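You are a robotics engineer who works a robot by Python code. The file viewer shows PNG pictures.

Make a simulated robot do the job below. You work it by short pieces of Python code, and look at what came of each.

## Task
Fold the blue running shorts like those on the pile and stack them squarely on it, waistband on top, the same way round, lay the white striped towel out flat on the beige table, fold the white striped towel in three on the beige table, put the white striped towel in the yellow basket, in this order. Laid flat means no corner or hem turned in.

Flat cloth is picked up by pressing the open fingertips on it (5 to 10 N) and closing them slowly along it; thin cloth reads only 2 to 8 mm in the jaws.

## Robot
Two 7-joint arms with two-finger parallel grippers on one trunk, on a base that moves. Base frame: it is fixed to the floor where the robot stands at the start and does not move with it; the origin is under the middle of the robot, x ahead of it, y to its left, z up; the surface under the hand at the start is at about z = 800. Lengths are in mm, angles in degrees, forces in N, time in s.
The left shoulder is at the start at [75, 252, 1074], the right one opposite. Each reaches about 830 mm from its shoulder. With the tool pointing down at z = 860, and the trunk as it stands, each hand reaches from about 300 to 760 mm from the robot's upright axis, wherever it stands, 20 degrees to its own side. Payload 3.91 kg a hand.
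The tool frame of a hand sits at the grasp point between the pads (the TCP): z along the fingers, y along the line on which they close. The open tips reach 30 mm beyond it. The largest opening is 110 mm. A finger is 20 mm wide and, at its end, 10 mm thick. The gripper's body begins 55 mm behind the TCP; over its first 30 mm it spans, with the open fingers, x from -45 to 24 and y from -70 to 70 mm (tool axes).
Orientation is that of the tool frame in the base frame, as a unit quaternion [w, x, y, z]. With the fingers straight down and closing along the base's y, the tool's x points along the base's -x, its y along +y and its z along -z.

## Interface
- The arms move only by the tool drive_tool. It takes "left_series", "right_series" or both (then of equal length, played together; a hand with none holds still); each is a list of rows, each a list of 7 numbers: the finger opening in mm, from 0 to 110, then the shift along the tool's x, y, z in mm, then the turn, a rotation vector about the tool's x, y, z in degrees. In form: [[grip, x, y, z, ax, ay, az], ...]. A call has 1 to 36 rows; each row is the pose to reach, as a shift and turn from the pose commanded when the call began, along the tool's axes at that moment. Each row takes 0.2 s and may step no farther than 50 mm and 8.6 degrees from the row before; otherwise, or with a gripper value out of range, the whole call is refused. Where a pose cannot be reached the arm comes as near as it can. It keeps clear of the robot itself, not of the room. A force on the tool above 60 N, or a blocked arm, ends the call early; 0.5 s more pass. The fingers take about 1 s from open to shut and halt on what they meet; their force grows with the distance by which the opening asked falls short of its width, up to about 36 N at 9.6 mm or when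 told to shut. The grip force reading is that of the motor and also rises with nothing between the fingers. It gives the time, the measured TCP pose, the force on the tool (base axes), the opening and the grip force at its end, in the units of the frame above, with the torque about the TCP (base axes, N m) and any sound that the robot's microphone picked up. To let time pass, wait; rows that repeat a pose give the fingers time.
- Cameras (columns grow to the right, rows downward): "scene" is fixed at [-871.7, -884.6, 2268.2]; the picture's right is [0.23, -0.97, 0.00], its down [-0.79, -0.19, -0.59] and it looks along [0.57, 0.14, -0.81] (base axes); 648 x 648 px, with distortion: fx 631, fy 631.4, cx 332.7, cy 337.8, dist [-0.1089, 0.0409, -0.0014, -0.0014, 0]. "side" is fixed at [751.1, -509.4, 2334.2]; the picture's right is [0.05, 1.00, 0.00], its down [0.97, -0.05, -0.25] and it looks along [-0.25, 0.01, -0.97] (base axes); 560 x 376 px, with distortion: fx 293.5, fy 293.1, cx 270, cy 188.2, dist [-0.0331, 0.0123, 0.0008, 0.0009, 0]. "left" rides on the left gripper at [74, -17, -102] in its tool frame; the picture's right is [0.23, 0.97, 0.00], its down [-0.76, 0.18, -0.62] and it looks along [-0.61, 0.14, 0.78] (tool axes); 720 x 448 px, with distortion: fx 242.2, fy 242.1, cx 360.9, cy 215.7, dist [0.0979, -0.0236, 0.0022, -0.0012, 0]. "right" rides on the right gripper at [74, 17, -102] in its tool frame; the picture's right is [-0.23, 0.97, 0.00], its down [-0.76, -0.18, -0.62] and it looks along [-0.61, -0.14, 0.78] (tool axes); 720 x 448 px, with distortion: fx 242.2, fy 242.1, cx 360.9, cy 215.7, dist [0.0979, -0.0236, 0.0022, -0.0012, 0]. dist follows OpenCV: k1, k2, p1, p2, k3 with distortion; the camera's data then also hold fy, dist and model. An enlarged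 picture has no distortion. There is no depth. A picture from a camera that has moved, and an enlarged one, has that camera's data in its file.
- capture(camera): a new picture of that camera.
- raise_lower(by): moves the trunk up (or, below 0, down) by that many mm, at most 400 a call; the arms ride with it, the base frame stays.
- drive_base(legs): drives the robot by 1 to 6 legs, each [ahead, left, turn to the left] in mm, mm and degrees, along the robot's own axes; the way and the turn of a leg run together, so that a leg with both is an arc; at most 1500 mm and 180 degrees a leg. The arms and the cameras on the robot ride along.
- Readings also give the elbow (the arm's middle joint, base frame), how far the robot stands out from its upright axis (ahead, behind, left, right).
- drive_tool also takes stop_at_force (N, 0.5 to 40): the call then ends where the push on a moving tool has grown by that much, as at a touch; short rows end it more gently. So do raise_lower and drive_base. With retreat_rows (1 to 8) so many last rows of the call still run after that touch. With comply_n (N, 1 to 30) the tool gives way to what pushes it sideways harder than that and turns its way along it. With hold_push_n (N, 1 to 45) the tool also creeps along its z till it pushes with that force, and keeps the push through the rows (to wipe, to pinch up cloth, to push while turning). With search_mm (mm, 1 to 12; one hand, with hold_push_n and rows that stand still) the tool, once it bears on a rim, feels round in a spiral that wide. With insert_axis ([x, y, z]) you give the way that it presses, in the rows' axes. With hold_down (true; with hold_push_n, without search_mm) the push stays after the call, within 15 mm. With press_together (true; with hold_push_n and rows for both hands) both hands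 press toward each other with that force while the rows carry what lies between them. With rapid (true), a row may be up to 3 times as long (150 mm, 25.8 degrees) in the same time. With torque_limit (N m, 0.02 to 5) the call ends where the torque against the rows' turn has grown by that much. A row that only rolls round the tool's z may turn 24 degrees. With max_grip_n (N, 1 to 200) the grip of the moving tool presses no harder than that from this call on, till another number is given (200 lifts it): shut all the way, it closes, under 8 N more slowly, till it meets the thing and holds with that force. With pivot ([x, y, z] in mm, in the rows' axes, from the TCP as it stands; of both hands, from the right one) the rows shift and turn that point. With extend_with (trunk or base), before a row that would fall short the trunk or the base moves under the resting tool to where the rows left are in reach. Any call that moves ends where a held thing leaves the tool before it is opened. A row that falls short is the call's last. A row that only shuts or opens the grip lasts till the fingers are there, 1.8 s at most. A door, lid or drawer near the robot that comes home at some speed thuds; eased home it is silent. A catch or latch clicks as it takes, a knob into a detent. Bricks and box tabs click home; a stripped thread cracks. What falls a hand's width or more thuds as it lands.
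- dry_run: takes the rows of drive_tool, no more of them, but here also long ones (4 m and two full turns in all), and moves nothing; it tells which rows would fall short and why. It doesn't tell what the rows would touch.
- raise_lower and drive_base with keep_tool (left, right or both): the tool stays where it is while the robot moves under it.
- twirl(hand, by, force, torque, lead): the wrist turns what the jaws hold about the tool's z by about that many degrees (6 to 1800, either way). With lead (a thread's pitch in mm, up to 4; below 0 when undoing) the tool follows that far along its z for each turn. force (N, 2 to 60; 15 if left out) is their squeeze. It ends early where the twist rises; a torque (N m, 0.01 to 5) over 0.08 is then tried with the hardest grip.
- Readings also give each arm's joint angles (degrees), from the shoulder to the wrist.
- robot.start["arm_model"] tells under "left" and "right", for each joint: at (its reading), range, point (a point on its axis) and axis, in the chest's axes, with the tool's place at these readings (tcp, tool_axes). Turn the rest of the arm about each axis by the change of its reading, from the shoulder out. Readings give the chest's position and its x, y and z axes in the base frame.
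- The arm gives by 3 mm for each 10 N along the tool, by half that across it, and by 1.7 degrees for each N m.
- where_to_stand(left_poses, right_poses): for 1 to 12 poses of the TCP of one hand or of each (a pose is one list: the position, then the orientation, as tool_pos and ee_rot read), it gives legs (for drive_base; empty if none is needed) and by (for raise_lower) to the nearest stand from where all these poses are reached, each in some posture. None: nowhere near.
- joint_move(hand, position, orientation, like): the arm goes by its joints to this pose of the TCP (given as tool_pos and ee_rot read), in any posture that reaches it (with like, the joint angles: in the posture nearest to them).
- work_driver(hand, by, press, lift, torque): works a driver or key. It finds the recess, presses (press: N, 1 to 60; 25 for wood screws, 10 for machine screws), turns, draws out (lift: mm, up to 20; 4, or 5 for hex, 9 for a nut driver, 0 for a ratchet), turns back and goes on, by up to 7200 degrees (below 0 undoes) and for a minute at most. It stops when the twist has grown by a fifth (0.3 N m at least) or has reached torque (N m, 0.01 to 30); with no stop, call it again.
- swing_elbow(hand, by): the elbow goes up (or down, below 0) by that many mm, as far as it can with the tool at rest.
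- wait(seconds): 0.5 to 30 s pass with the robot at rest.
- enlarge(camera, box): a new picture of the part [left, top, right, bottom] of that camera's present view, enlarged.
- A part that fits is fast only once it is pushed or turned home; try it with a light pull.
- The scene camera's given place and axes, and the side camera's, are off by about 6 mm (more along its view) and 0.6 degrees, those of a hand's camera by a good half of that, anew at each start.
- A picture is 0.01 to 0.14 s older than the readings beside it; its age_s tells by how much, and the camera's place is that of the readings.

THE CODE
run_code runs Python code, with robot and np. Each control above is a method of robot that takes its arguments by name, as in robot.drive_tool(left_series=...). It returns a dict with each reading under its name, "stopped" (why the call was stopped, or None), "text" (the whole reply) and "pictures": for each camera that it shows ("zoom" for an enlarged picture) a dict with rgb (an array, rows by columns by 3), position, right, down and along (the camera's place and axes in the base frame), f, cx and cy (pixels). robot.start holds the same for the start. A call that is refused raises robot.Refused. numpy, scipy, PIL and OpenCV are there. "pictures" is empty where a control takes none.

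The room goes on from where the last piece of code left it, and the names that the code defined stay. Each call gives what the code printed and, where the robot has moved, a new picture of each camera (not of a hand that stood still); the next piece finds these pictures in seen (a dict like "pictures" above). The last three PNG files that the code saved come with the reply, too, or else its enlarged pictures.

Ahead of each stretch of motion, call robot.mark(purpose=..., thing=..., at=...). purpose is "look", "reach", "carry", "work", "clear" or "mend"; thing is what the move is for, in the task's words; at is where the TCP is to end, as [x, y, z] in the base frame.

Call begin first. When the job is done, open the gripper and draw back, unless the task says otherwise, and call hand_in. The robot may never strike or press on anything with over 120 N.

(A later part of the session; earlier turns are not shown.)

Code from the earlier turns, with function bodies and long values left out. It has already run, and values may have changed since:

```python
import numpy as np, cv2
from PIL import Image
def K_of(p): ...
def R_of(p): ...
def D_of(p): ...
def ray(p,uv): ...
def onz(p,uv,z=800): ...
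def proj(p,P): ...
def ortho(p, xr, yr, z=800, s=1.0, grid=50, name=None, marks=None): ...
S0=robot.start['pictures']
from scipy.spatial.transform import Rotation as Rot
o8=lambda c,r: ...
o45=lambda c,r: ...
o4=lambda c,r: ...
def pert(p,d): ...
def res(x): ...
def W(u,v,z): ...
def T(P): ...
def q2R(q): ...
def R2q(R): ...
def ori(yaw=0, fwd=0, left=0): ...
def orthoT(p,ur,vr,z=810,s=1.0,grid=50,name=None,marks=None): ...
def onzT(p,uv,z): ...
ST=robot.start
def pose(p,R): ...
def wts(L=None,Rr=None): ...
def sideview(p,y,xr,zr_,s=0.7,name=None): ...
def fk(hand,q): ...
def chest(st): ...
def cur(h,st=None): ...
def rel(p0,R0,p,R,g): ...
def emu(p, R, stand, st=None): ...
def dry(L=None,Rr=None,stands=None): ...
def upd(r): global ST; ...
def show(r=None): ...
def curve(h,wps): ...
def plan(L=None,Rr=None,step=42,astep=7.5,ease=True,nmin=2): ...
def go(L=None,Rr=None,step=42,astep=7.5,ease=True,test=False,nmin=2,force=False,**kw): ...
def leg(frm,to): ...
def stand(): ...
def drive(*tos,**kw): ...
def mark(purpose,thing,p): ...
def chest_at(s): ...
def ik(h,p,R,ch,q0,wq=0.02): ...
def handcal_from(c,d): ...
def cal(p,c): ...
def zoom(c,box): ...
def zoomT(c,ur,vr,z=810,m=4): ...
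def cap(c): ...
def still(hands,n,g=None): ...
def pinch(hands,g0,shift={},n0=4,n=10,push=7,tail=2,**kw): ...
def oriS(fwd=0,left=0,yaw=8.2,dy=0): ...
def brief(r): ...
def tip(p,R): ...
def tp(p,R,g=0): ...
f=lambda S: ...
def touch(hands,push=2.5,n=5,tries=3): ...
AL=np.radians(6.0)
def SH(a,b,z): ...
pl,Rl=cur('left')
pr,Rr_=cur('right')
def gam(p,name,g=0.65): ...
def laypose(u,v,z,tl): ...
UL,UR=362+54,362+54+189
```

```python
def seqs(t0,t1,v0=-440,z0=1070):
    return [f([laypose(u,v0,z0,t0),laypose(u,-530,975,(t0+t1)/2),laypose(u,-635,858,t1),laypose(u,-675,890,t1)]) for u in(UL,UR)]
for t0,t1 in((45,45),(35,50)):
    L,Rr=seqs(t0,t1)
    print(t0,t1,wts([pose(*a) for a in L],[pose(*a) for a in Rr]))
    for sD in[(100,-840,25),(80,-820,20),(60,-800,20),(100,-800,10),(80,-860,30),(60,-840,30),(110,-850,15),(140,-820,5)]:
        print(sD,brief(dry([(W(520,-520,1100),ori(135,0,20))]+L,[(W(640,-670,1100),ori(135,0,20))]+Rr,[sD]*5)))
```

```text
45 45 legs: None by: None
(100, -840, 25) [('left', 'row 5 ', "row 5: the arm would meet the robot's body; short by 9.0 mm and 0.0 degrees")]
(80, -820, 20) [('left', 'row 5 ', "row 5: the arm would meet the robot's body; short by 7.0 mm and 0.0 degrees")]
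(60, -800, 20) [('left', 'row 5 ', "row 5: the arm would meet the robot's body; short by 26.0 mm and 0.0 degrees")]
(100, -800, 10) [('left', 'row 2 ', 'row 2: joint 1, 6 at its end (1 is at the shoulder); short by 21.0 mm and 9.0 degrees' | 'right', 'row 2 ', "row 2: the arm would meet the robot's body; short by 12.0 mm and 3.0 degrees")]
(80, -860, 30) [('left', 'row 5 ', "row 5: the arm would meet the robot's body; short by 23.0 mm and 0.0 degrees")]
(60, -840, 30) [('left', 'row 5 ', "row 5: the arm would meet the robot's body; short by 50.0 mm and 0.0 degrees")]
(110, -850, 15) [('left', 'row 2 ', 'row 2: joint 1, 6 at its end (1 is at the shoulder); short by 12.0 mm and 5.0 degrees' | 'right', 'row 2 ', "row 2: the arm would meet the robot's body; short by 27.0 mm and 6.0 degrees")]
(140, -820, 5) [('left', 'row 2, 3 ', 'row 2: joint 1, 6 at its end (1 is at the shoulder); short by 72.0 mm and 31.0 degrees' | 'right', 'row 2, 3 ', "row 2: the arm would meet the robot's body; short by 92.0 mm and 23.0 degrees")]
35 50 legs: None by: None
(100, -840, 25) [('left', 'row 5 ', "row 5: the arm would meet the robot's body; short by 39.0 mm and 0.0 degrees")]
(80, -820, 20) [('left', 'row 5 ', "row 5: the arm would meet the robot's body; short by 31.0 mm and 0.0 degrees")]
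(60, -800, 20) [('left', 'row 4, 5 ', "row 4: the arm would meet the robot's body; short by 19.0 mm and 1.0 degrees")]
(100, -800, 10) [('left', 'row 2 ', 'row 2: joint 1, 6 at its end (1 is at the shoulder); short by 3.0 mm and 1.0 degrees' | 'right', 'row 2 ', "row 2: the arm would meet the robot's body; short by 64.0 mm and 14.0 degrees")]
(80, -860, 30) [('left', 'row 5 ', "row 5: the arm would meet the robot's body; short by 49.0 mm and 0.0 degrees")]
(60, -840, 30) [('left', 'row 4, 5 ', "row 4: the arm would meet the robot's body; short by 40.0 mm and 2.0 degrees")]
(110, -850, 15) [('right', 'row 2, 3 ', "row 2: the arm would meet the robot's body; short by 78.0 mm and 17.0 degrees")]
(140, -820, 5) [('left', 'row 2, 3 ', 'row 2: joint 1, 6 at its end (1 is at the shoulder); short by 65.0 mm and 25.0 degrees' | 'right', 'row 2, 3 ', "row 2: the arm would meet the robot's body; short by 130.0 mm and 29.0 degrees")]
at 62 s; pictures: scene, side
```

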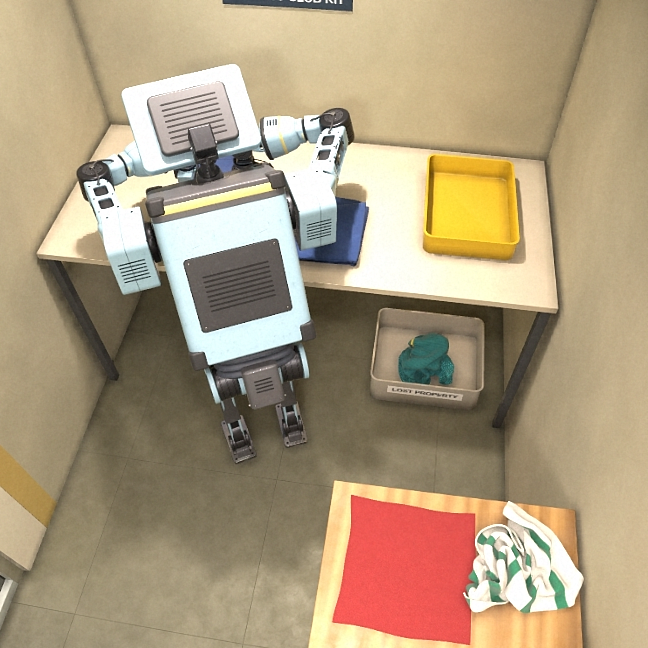

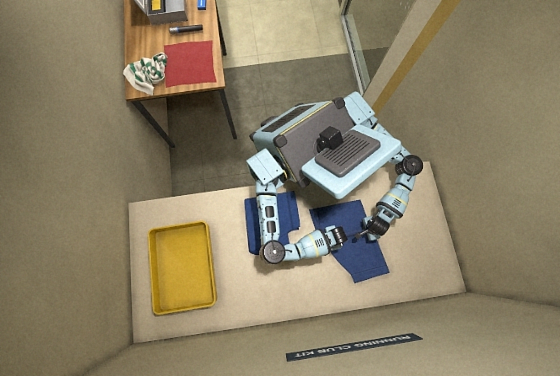

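```python
pl,Rl=cur('left'); pr,Rr_=cur('right'); DD=np.linalg.norm((pr-pl)[:2]); cT=T((pl+pr)/2); print(DD,cT)
def pair(cu,cv,z,phi,tau,d=None,g=0):
    d=d or DD; a=np.radians(phi-180); e=np.array([np.cos(a),np.sin(a)])
    R=Rot.from_euler('z',phi-180,degrees=True)*ori(180,0,tau)
    return tp(W(cu-e[0]*d/2,cv-e[1]*d/2,z),R,g),tp(W(cu+e[0]*d/2,cv+e[1]*d/2,z),R,g)
mark('work','blue running shorts',pair(cT[0],cT[1],1055,96,0)[0][0])
ps=[pair(cT[0],cT[1],900,96,0),pair(cT[0]-5,cT[1]+10,1055,98,0)]
r=go(L=[p[0] for p in ps],Rr=[p[1] for p in ps],step=24)
```

```text
189.25210698959205 [ 631.2 -168.1  836.3]
t 64.9 stopped None | base uv [ 161.8 -346. ] hd 26.6 chest 1086.0 [0.7227, 0.4538, -0.5214]
  left tcp [ 614.3  -65.3 1080.7] z-ax [-0.0, 0.01, -1.0] y-ax [-0.99, -0.13, -0.0] open 8.2 gf 23.0 F [ 0.3 -0.2 -1.8] elb [ 364.   99. 1195.] q [142.0, 14.0, -87.0, 78.0, -72.0, 103.0, -43.0]
  right tcp [ 641.2 -250.8 1080.9] z-ax [-0.01, -0.01, -1.0] y-ax [-0.99, -0.13, 0.01] open 6.9 gf 23.2 F [ 0.4 -0.7 -1.2] elb [ 650. -551. 1205.] q [147.0, 32.0, -89.0, 99.0, 115.0, -101.0, -1.0]
  txt: ["left joints allow a turn about the tool's z of: [130.0, -230.0]", "right joints allow a turn about the tool's z of: [180.0, -170.0]"]
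at 65 s; pictures: scene, right, left, side
```

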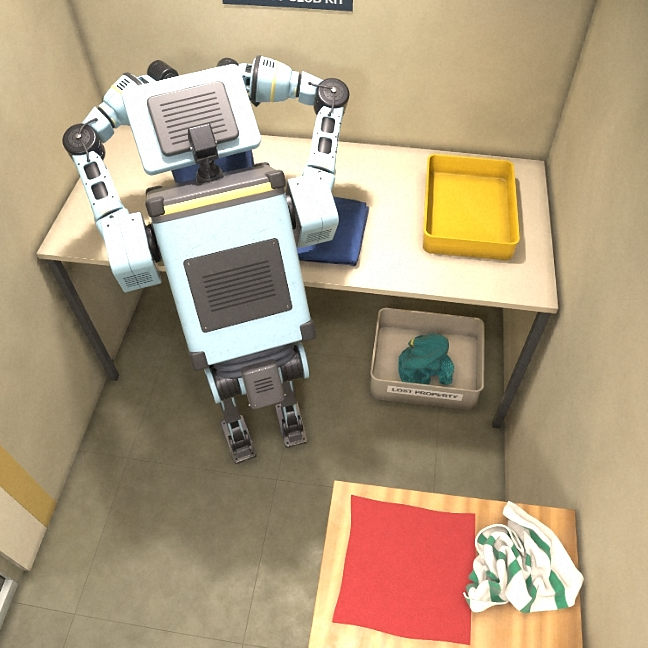

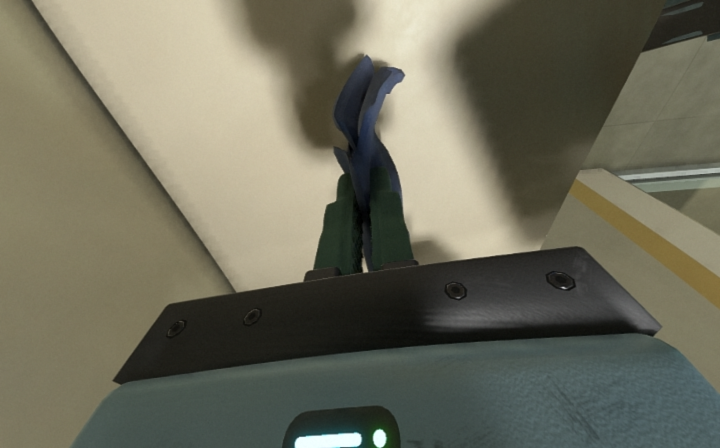

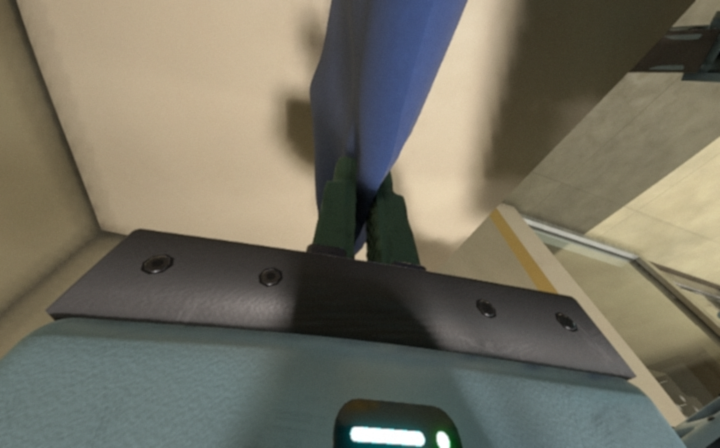

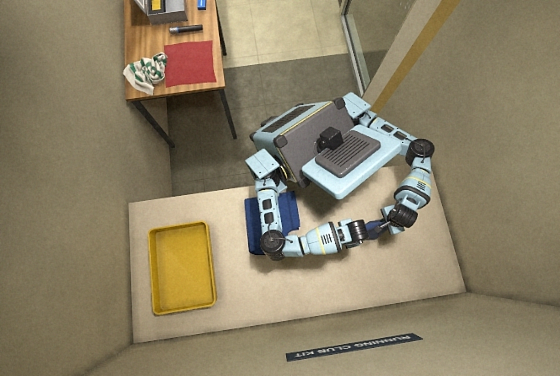

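```python
def tostand(u,v,phi,sfrom,sto):
    a=np.radians(sto[2]-sfrom[2]); d=np.array([u-sfrom[0],v-sfrom[1]])
    return sto[0]+d[0]*np.cos(a)-d[1]*np.sin(a), sto[1]+d[0]*np.sin(a)+d[1]*np.cos(a), phi+sto[2]-sfrom[2]
sD=(100,-845,23)
cu,cv,ph=tostand(515.5,-445,180.5,sD,stand()); print(cu,cv,ph)
ps=[]
for t in np.linspace(0,1,7)[1:]:
    ps.append(pair(626+(cu-626)*t,-158+(cv+158)*t,1055-10*t,98+(ph-98)*t,45*t))
go(L=[p[0] for p in ps],Rr=[p[1] for p in ps],step=28,astep=5,test=True)
mark('carry','blue running shorts',ps[-1][0][0])
r=go(L=[p[0] for p in ps],Rr=[p[1] for p in ps],step=28,astep=5)
```

```text
551.0157115271849 79.6815521838555 184.15
rows 21 every row is in reach
t 72.7 stopped None | base uv [ 161.8 -346. ] hd 26.6 chest 1086.2 [0.7228, 0.4537, -0.5212]
  left tcp [ 457.    51.2 1065.8] z-ax [-0.05, 0.71, -0.71] y-ax [0.06, -0.7, -0.71] open 7.9 gf 22.4 F [ 0.5 -0.2 -1.3] elb [ 270.  148. 1255.] q [159.0, 30.0, -108.0, 120.0, -84.0, 116.0, 56.0]
  right tcp [ 646.    65.6 1067.2] z-ax [-0.05, 0.71, -0.7] y-ax [0.05, -0.7, -0.71] open 6.9 gf 23.4 F [ 0.2 -0.4 -1.1] elb [ 625. -367. 1123.] q [128.0, 1.0, -77.0, 63.0, 94.0, -60.0, -95.0]
  txt: ["left joints allow a turn about the tool's z of: [220.0, -110.0]", "right joints allow a turn about the tool's z of: [270.0, -70.0]"]
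at 73 s; pictures: scene, right, left, side
```

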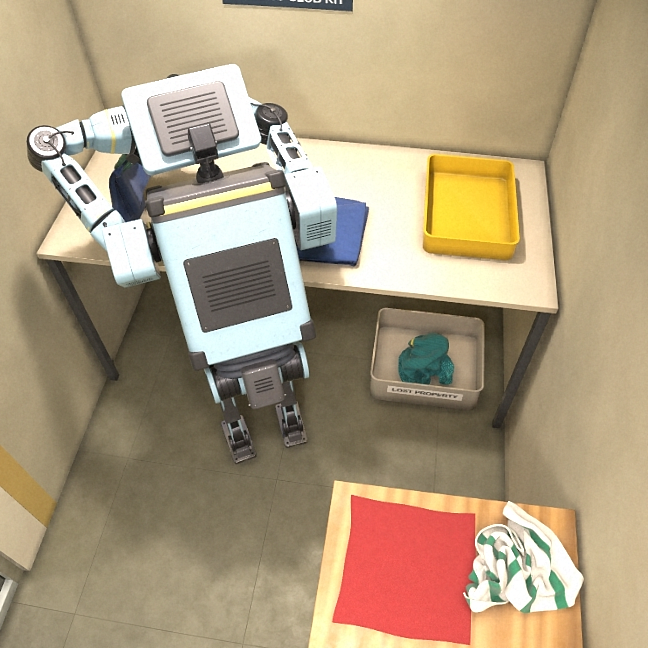

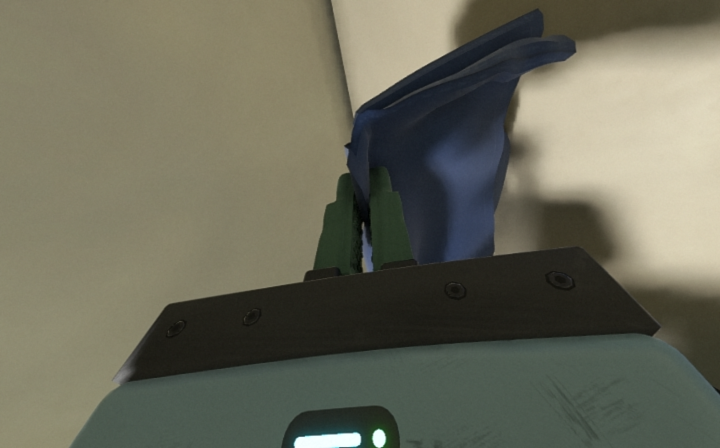

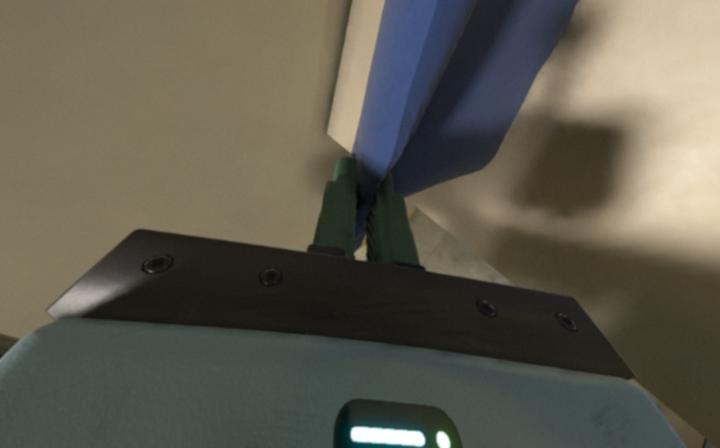

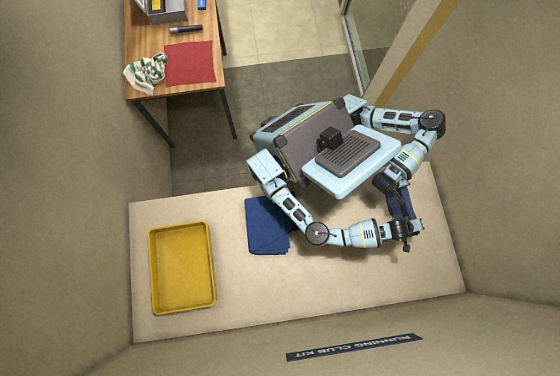

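```python
def onplane(p,uv,axis,val):
    d=T(ray(p,uv)); o=T(p['position']); return o+d*((val-o[axis])/d[:,axis])[:,None]
def tri(obs):
    Am=np.zeros((3,3)); b=np.zeros(3); L=[]
    for p,uv in obs:
        d=T(ray(p,[uv]))[0]; d/=np.linalg.norm(d); o=T(p['position']); M=np.eye(3)-np.outer(d,d); Am+=M; b+=M@o; L.append((M,o))
    X=np.linalg.solve(Am,b); return X,[round(float(np.linalg.norm(M@(X-o))),1) for M,o in L]
zsc=zoom('scene',[85,135,195,245]); gam(zsc,'a.png',0.8)
zsd=zoom('side',[360,170,450,270]); gam(zsd,'b.png',0.7)
pr_=cap('right'); pl_=cap('left')
for u in(690,710,730): print(u,onplane(pr_,[[575,45],[543,10],[356,112]],0,u).round().tolist())
for v in(70,90,110): print(v,onplane(pl_,[[486,167],[540,70]],1,v).round().tolist())
```

```text
690 [[690.0, 27.0, 947.0], [690.0, 84.0, 823.0], [690.0, 83.0, 1048.0]]
710 [[710.0, 7.0, 1041.0], [710.0, 35.0, 982.0], [710.0, 34.0, 1090.0]]
730 [[730.0, -13.0, 1135.0], [730.0, -15.0, 1140.0], [730.0, -15.0, 1131.0]]
70 [[393.0, 70.0, 731.0], [525.0, 70.0, 815.0]]
90 [[355.0, 90.0, 617.0], [522.0, 90.0, 724.0]]
110 [[316.0, 110.0, 502.0], [520.0, 110.0, 632.0]]
at 76 s; pictures: a.png, b.png
```

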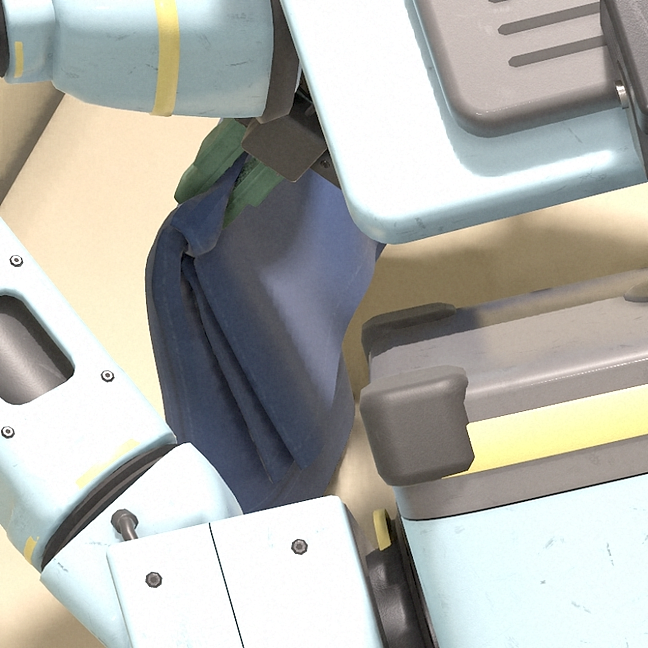

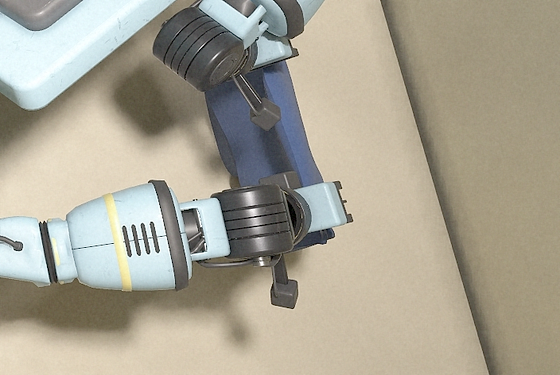

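```python
prof=[(-452,1030),(-510,1004),(-527,972),(-592,945),(-630,875)]
ps=[]
for v,z in prof:
    cu,cv,ph=tostand(515.5,v,180.5,sD,stand()); ps.append(pair(cu,cv,z,ph,45))
mark('carry','blue running shorts',ps[-1][0][0])
r=go(L=[p[0] for p in ps],Rr=[p[1] for p in ps],step=22,astep=5)
orthoT(zoomT('side',(300,800),(-450,300)),(280,800),(-500,300),z=806,name='a.png')
```

```text
t 79.6 stopped None | base uv [ 161.8 -346. ] hd 26.6 chest 1086.6 [0.723, 0.454, -0.5207]
  left tcp [ 468.7 -133.8  897.1] z-ax [-0.05, 0.7, -0.71] y-ax [0.05, -0.71, -0.71] open 7.9 gf 22.2 F [ 0.1 -0.  -0.2] elb [ 416.  -19. 1203.] q [147.0, -8.0, -116.0, 112.0, -77.0, 99.0, 87.0]
  right tcp [ 659.2 -119.3  897. ] z-ax [-0.05, 0.7, -0.71] y-ax [0.05, -0.71, -0.71] open 6.9 gf 23.8 F [ 0.1 -0.8 -0.5] elb [ 673. -562. 1030.] q [112.0, 36.0, -86.0, 106.0, 80.0, -46.0, -87.0]
  txt: ["left joints allow a turn about the tool's z of: [260.0, -50.0]", "right joints allow a turn about the tool's z of: [300.0, -80.0]"]
at 80 s; pictures: scene, right, left, side, a.png
```

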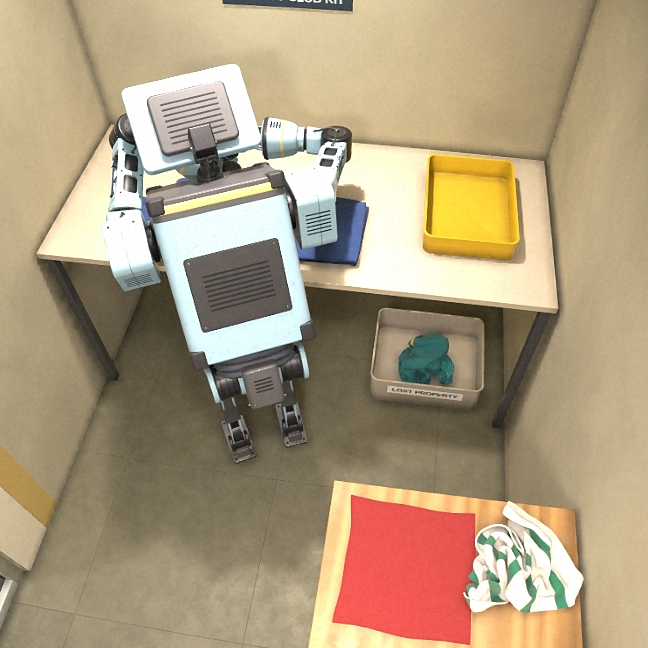

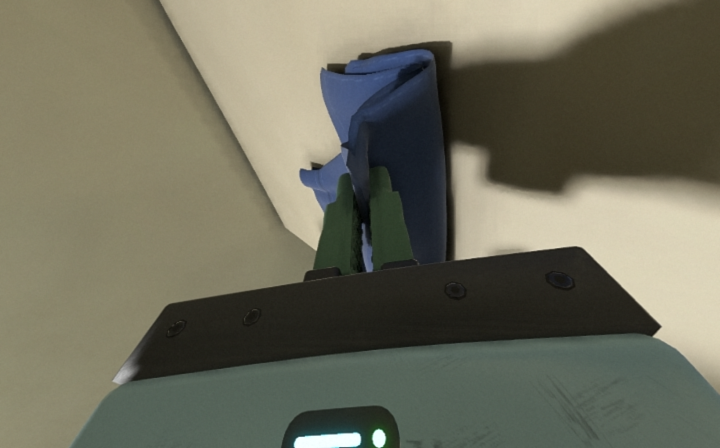

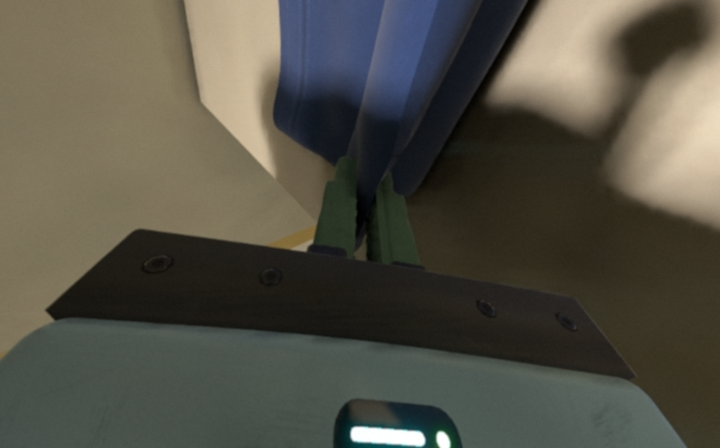

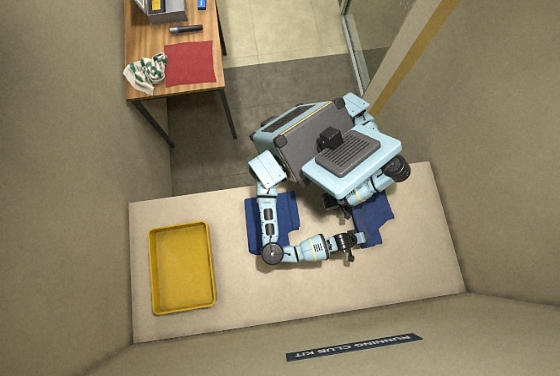

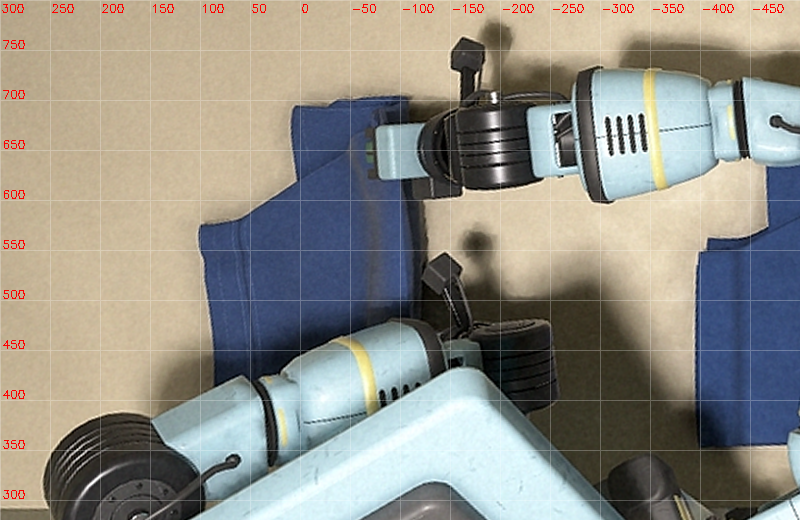

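```python
gam(zoom('right',[280,30,480,160]),'a.png',0.7)
gam(zoom('side',[345,185,405,255]),'b.png',0.7)
```

```text
at 80 s; pictures: a.png, b.png
```

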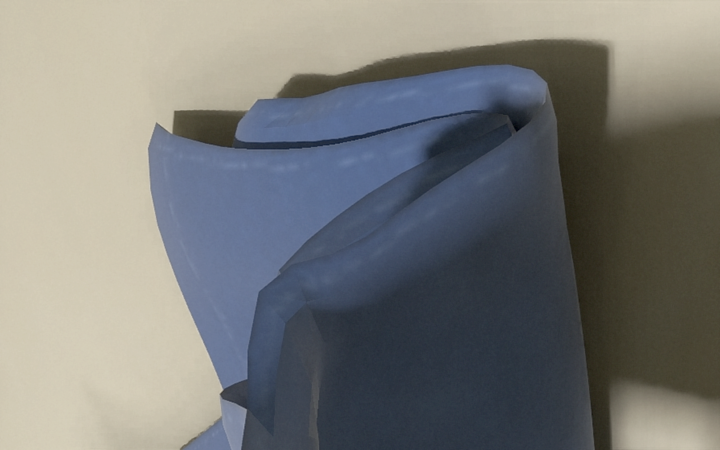

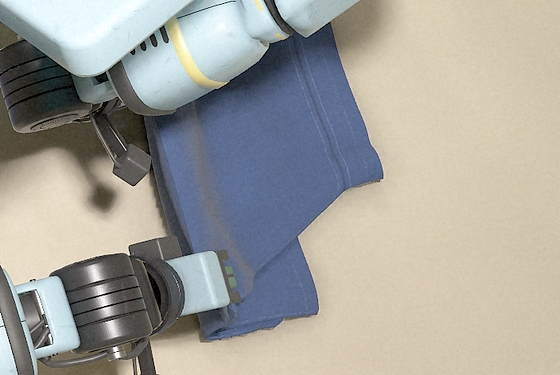

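```python
mark('carry','blue running shorts',pair(515.5,-630,875,180.5,45)[0][0])
r=drive((100,-740,23))
orthoT(zoomT('side',(300,800),(-800,-200)),(280,800),(-800,-200),z=832,s=1.5,name='a.png')
```

```text
legs [[-222.0, -332.0, -4.0]]
t 86.6 stopped stopped in leg 1: the robot was blocked (the scanner: something stands in the base's way); the commanded pose is now the measured one | base uv [ 122.6 -625.8] hd 24.4 chest 1086.6 [0.743, 0.4203, -0.5209]
  left tcp [ 438.4 -426.1  897.1] z-ax [-0.02, 0.71, -0.71] y-ax [0.02, -0.71, -0.71] open 7.9 gf 22.5 F [ 0.2  0.5 -1. ] elb [ 390. -309. 1203.] q [147.0, -8.0, -116.0, 112.0, -77.0, 99.0, 87.0]
  right tcp [ 629.2 -421.1  896.7] z-ax [-0.02, 0.71, -0.71] y-ax [0.02, -0.71, -0.71] open 6.9 gf 23.3 F [ 0.1 -0.6 -0.9] elb [ 622. -864. 1030.] q [112.0, 36.0, -86.0, 106.0, 80.0, -46.0, -87.0]
  txt: ['stops so far: 1', "stopped in leg 1: the robot was blocked (the scanner: something stands in the base's way); the commanded pose is now the measured one"]
at 87 s; pictures: scene, right, left, side, a.png
```

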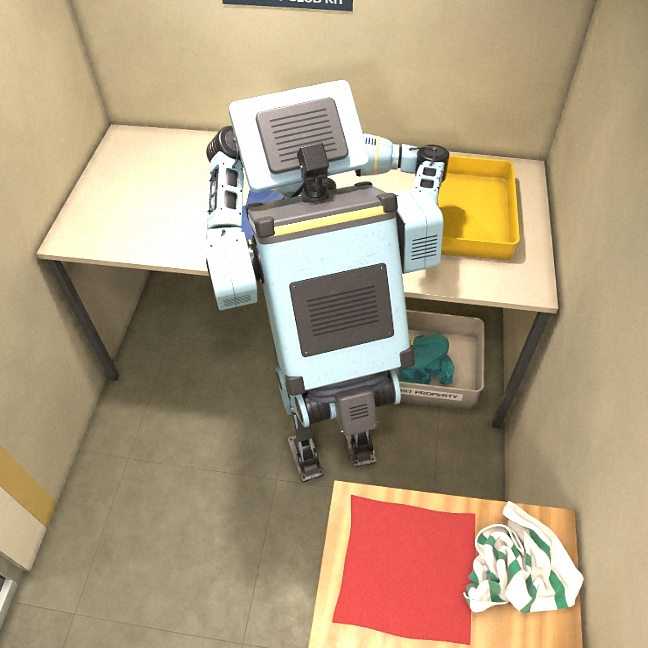

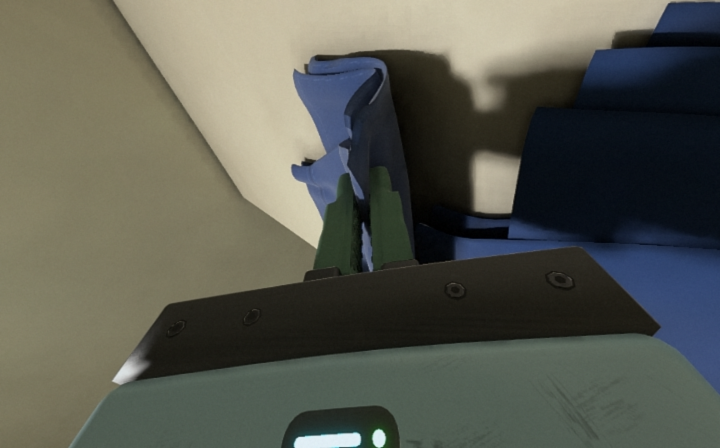

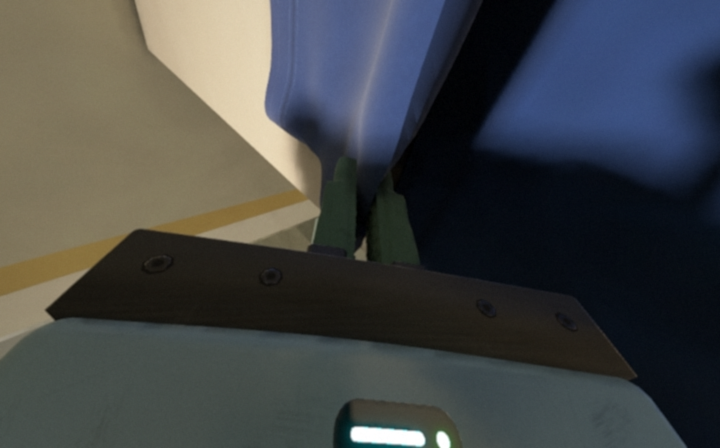

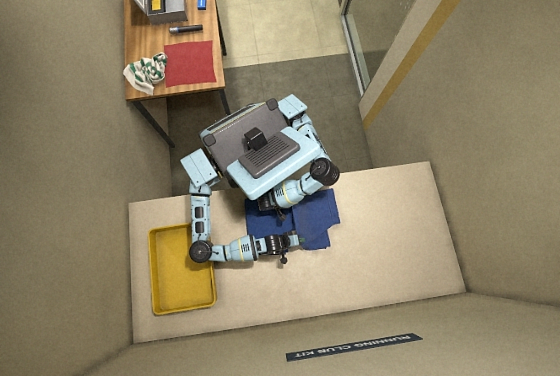

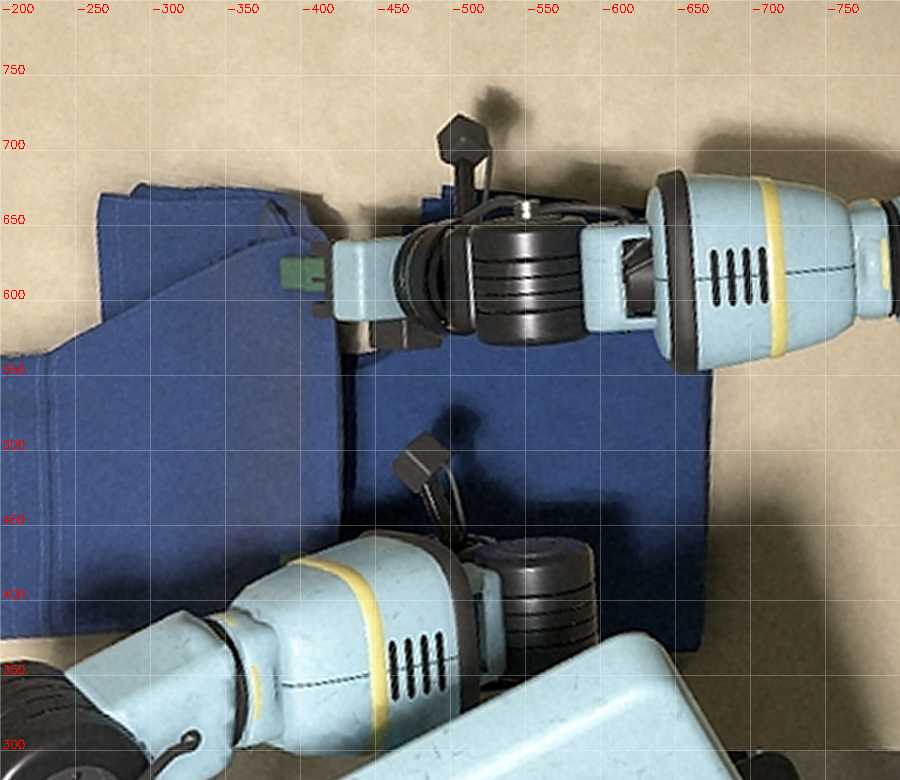

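```python
sc=cal(S0['scene'],'scene')
orthoT(sc,(-450,900),(-1400,-500),z=0,s=0.7,grid=100,name='a.png')
Image.fromarray(S0['scene']['rgb'][290:440,350:520]).resize((850,750),Image.BICUBIC).save('b.png')
print(ST['stands out'])
for sD in[(60,-830,20),(40,-830,20),(20,-830,18),(40,-850,24),(20,-800,12),(0,-820,15)]:
    ps=[pair(515.5,-630,875,180.5,45),pair(515.5,-632,852,180.5,45),pair(515.5,-665,885,180.5,45)]
    print(sD,brief(dry(f([p[0] for p in ps]),f([p[1] for p in ps]),[sD]*3)))
```

```text
[600.0, 310.0, 310.0, 490.0]
(60, -830, 20) OK
(40, -830, 20) OK
(20, -830, 18) OK
(40, -850, 24) OK
(20, -800, 12) OK
(0, -820, 15) OK
at 87 s; pictures: scene, side, a.png, b.png
```

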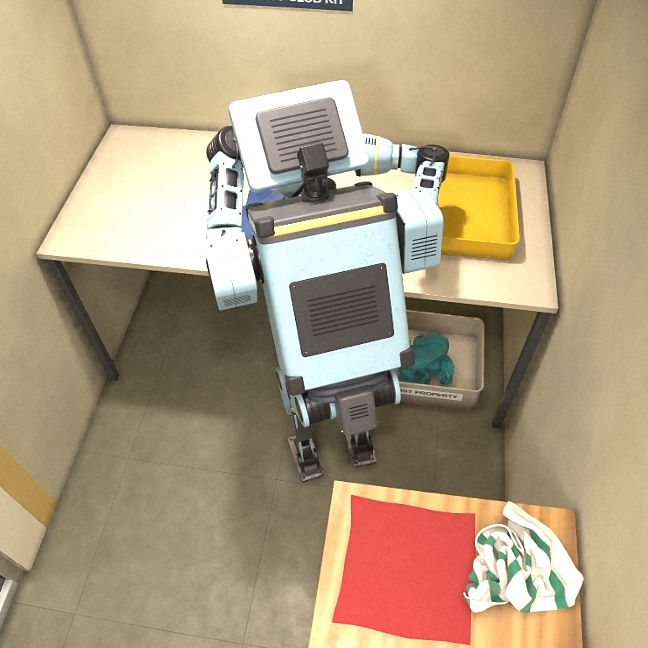

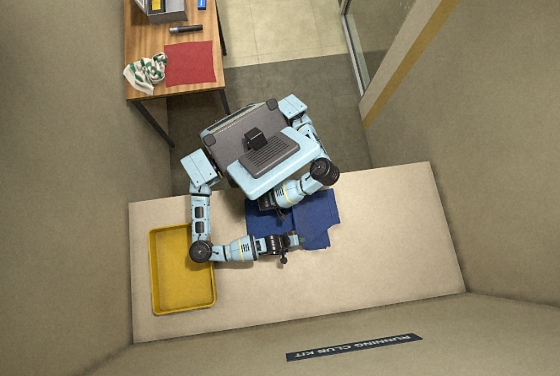

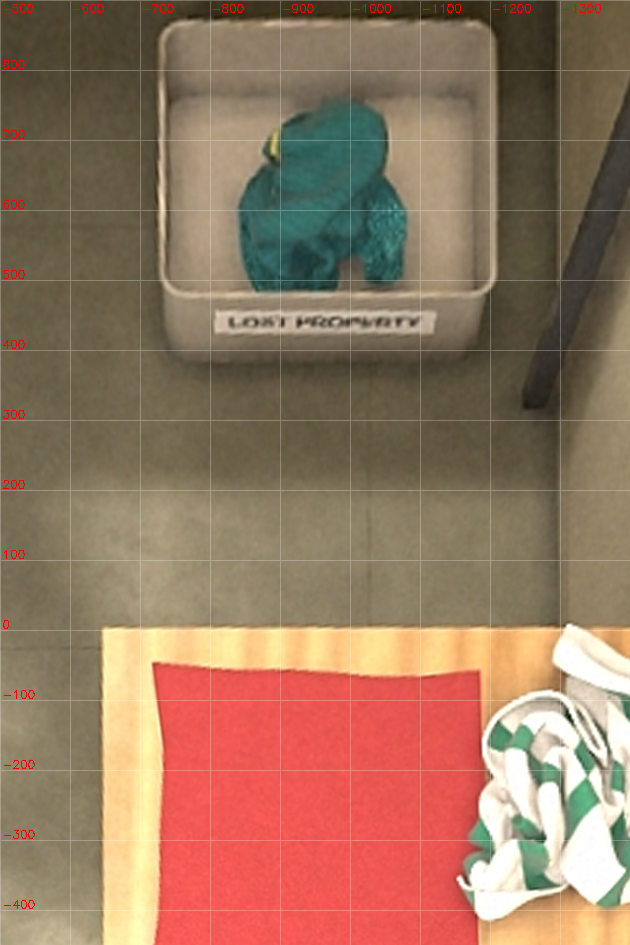

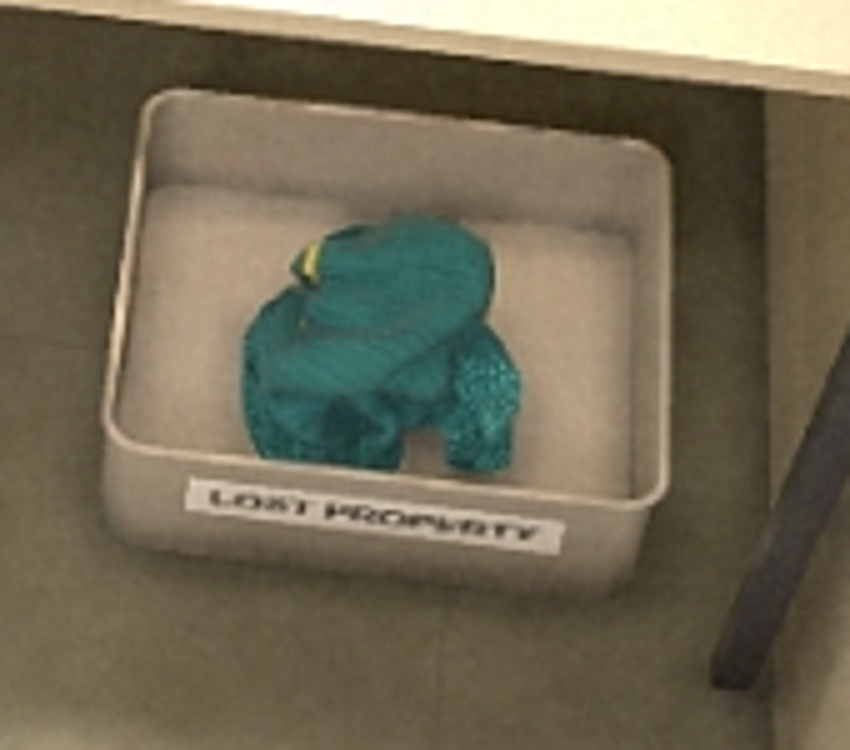

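```python
mark('carry','blue running shorts',pair(522,-630,875,181.5,45)[0][0])
r=drive((72,-640,22),keep_tool='both')
s=stand(); pl=T(cur('left')[0])
r=drive((s[0]+427-pl[0],s[1]-110,s[2]))
orthoT(zoomT('side',(300,800),(-800,-200)),(280,800),(-800,-200),z=832,s=1.5,name='a.png')
```

```text
legs [[-52.0, 7.0, -2.0]]
t 88.4 stopped None | base uv [  69.8 -638.5] hd 22.2 chest 1086.4 [0.7594, 0.3897, -0.5211]
  left tcp [ 437.5 -425.9  896.7] z-ax [-0.02, 0.71, -0.71] y-ax [0.01, -0.71, -0.71] open 7.9 gf 21.5 F [ 0.   0.4 -0.9] elb [ 351. -316. 1198.] q [146.0, -5.0, -119.0, 105.0, -80.0, 100.0, 79.0]
  right tcp [ 628.4 -421.3  896.5] z-ax [-0.02, 0.7, -0.71] y-ax [0.02, -0.71, -0.7] open 6.9 gf 23.9 F [-0.6 -0.3 -1. ] elb [ 564. -856. 1025.] q [111.0, 29.0, -83.0, 90.0, 89.0, -48.0, -102.0]
  txt: ['stops so far: 1']
legs [[-51.0, -98.0, 0.0]]
t 90.3 stopped None | base uv [  60.1 -747.3] hd 21.6 chest 1086.5 [0.7589, 0.391, -0.5207]
  left tcp [ 426.4 -534.5  897.1] z-ax [-0.02, 0.71, -0.7] y-ax [0.02, -0.7, -0.71] open 7.9 gf 22.1 F [ 0.2  0.2 -0.6] elb [ 340. -425. 1198.] q [146.0, -6.0, -119.0, 105.0, -80.0, 100.0, 80.0]
  right tcp [ 617.1 -529.3  896.8] z-ax [-0.02, 0.7, -0.71] y-ax [0.02, -0.71, -0.7] open 6.9 gf 23.5 F [ 0.2 -0.5 -0.7] elb [ 553. -964. 1025.] q [111.0, 29.0, -83.0, 90.0, 89.0, -48.0, -101.0]
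  txt: ['stops so far: 1']
at 90 s; pictures: scene, right, left, side, a.png
```

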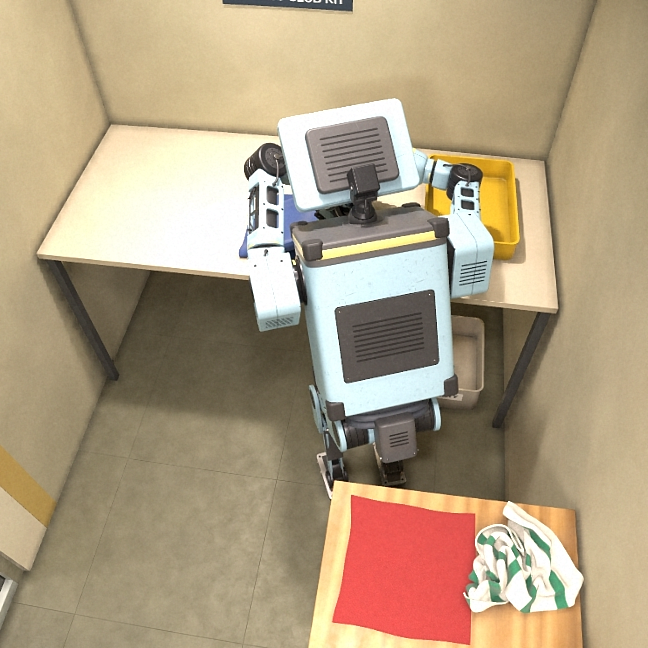

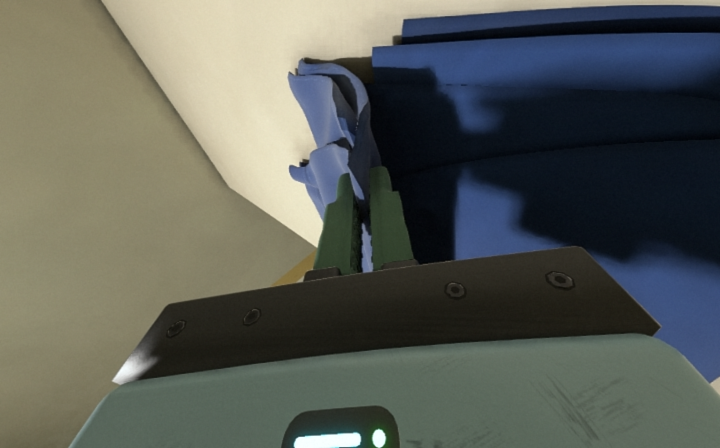

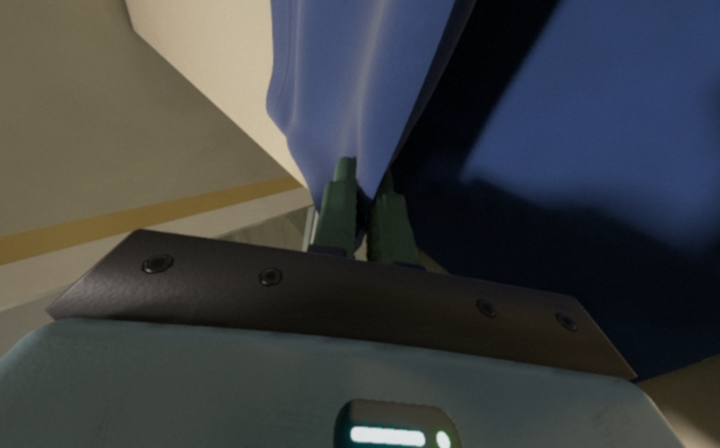

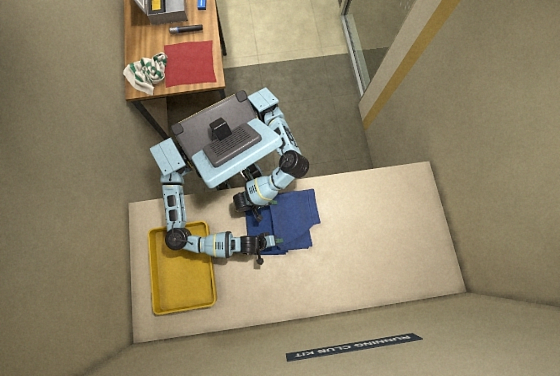

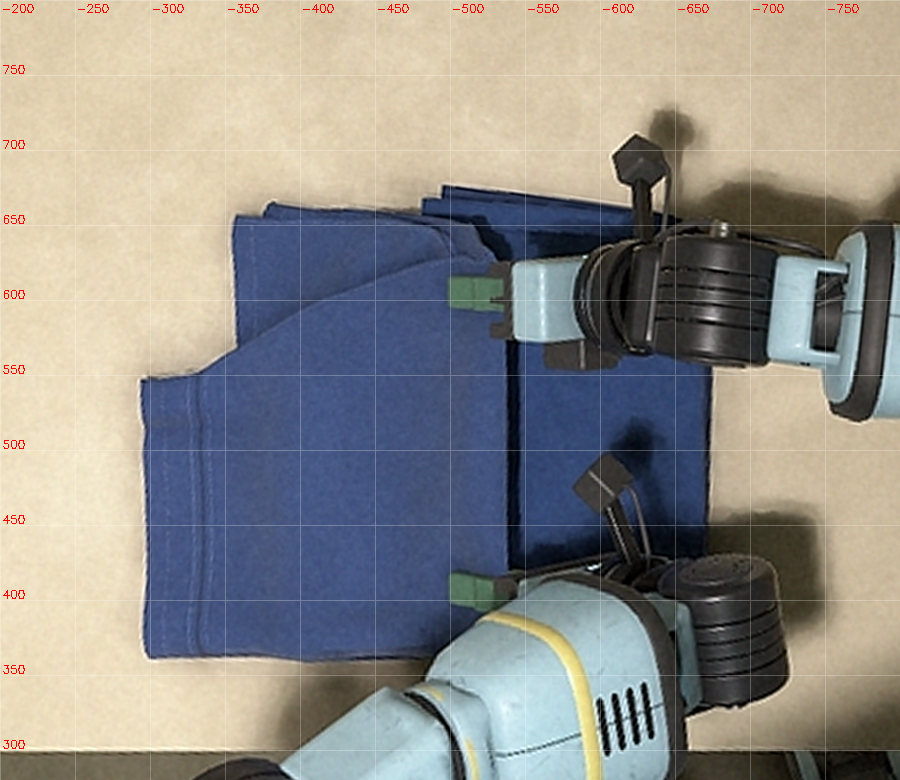

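```python
ps=pair(523,-632,853,181.3,45)
mark('carry','blue running shorts',ps[0][0])
s=stand(); r=drive((s[0]+1,s[1]-85,s[2]))
r=go(L=[ps[0]],Rr=[ps[1]],step=12)
orthoT(zoomT('side',(300,800),(-800,-300)),(300,750),(-750,-330),z=838,s=2,name='a.png')
```

```text
legs [[-30.0, -79.0, 0.0]]
t 92.1 stopped None | base uv [  64.  -832.8] hd 22.0 chest 1086.4 [0.7588, 0.391, -0.5208]
  left tcp [ 428.5 -620.2  896.9] z-ax [-0.02, 0.71, -0.71] y-ax [0.02, -0.71, -0.71] open 7.9 gf 22.0 F [ 0.2  0.2 -0.5] elb [ 342. -511. 1198.] q [146.0, -6.0, -119.0, 105.0, -80.0, 100.0, 80.0]
  right tcp [ 619.1 -615.   896.6] z-ax [-0.02, 0.7, -0.71] y-ax [0.02, -0.71, -0.7] open 6.9 gf 22.8 F [-0.1 -0.6 -0.7] elb [  555. -1050.  1025.] q [111.0, 29.0, -83.0, 90.0, 89.0, -48.0, -101.0]
  txt: ['stops so far: 1']
t 93.6 stopped None | base uv [  63.9 -833. ] hd 22.0 chest 1086.1 [0.7587, 0.3908, -0.5211]
  left tcp [ 428.5 -655.4  874.7] z-ax [-0.02, 0.71, -0.7] y-ax [0.02, -0.7, -0.71] open 7.9 gf 21.9 F [ 0.2  0.6 -0.4] elb [ 357. -534. 1163.] q [139.0, -10.0, -117.0, 100.0, -82.0, 103.0, 82.0]
  right tcp [ 618.1 -651.   874.7] z-ax [-0.02, 0.7, -0.71] y-ax [0.01, -0.71, -0.7] open 6.9 gf 23.1 F [ 0.5  0.7 -0.7] elb [  550. -1085.  1013.] q [108.0, 34.0, -83.0, 95.0, 88.0, -46.0, -103.0]
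  txt: ["left joints allow a turn about the tool's z of: [250.0, -10.0]", "right joints allow a turn about the tool's z of: [270.0, -70.0]", 'stops so far: 1']
at 94 s; pictures: scene, right, left, side, a.png
```

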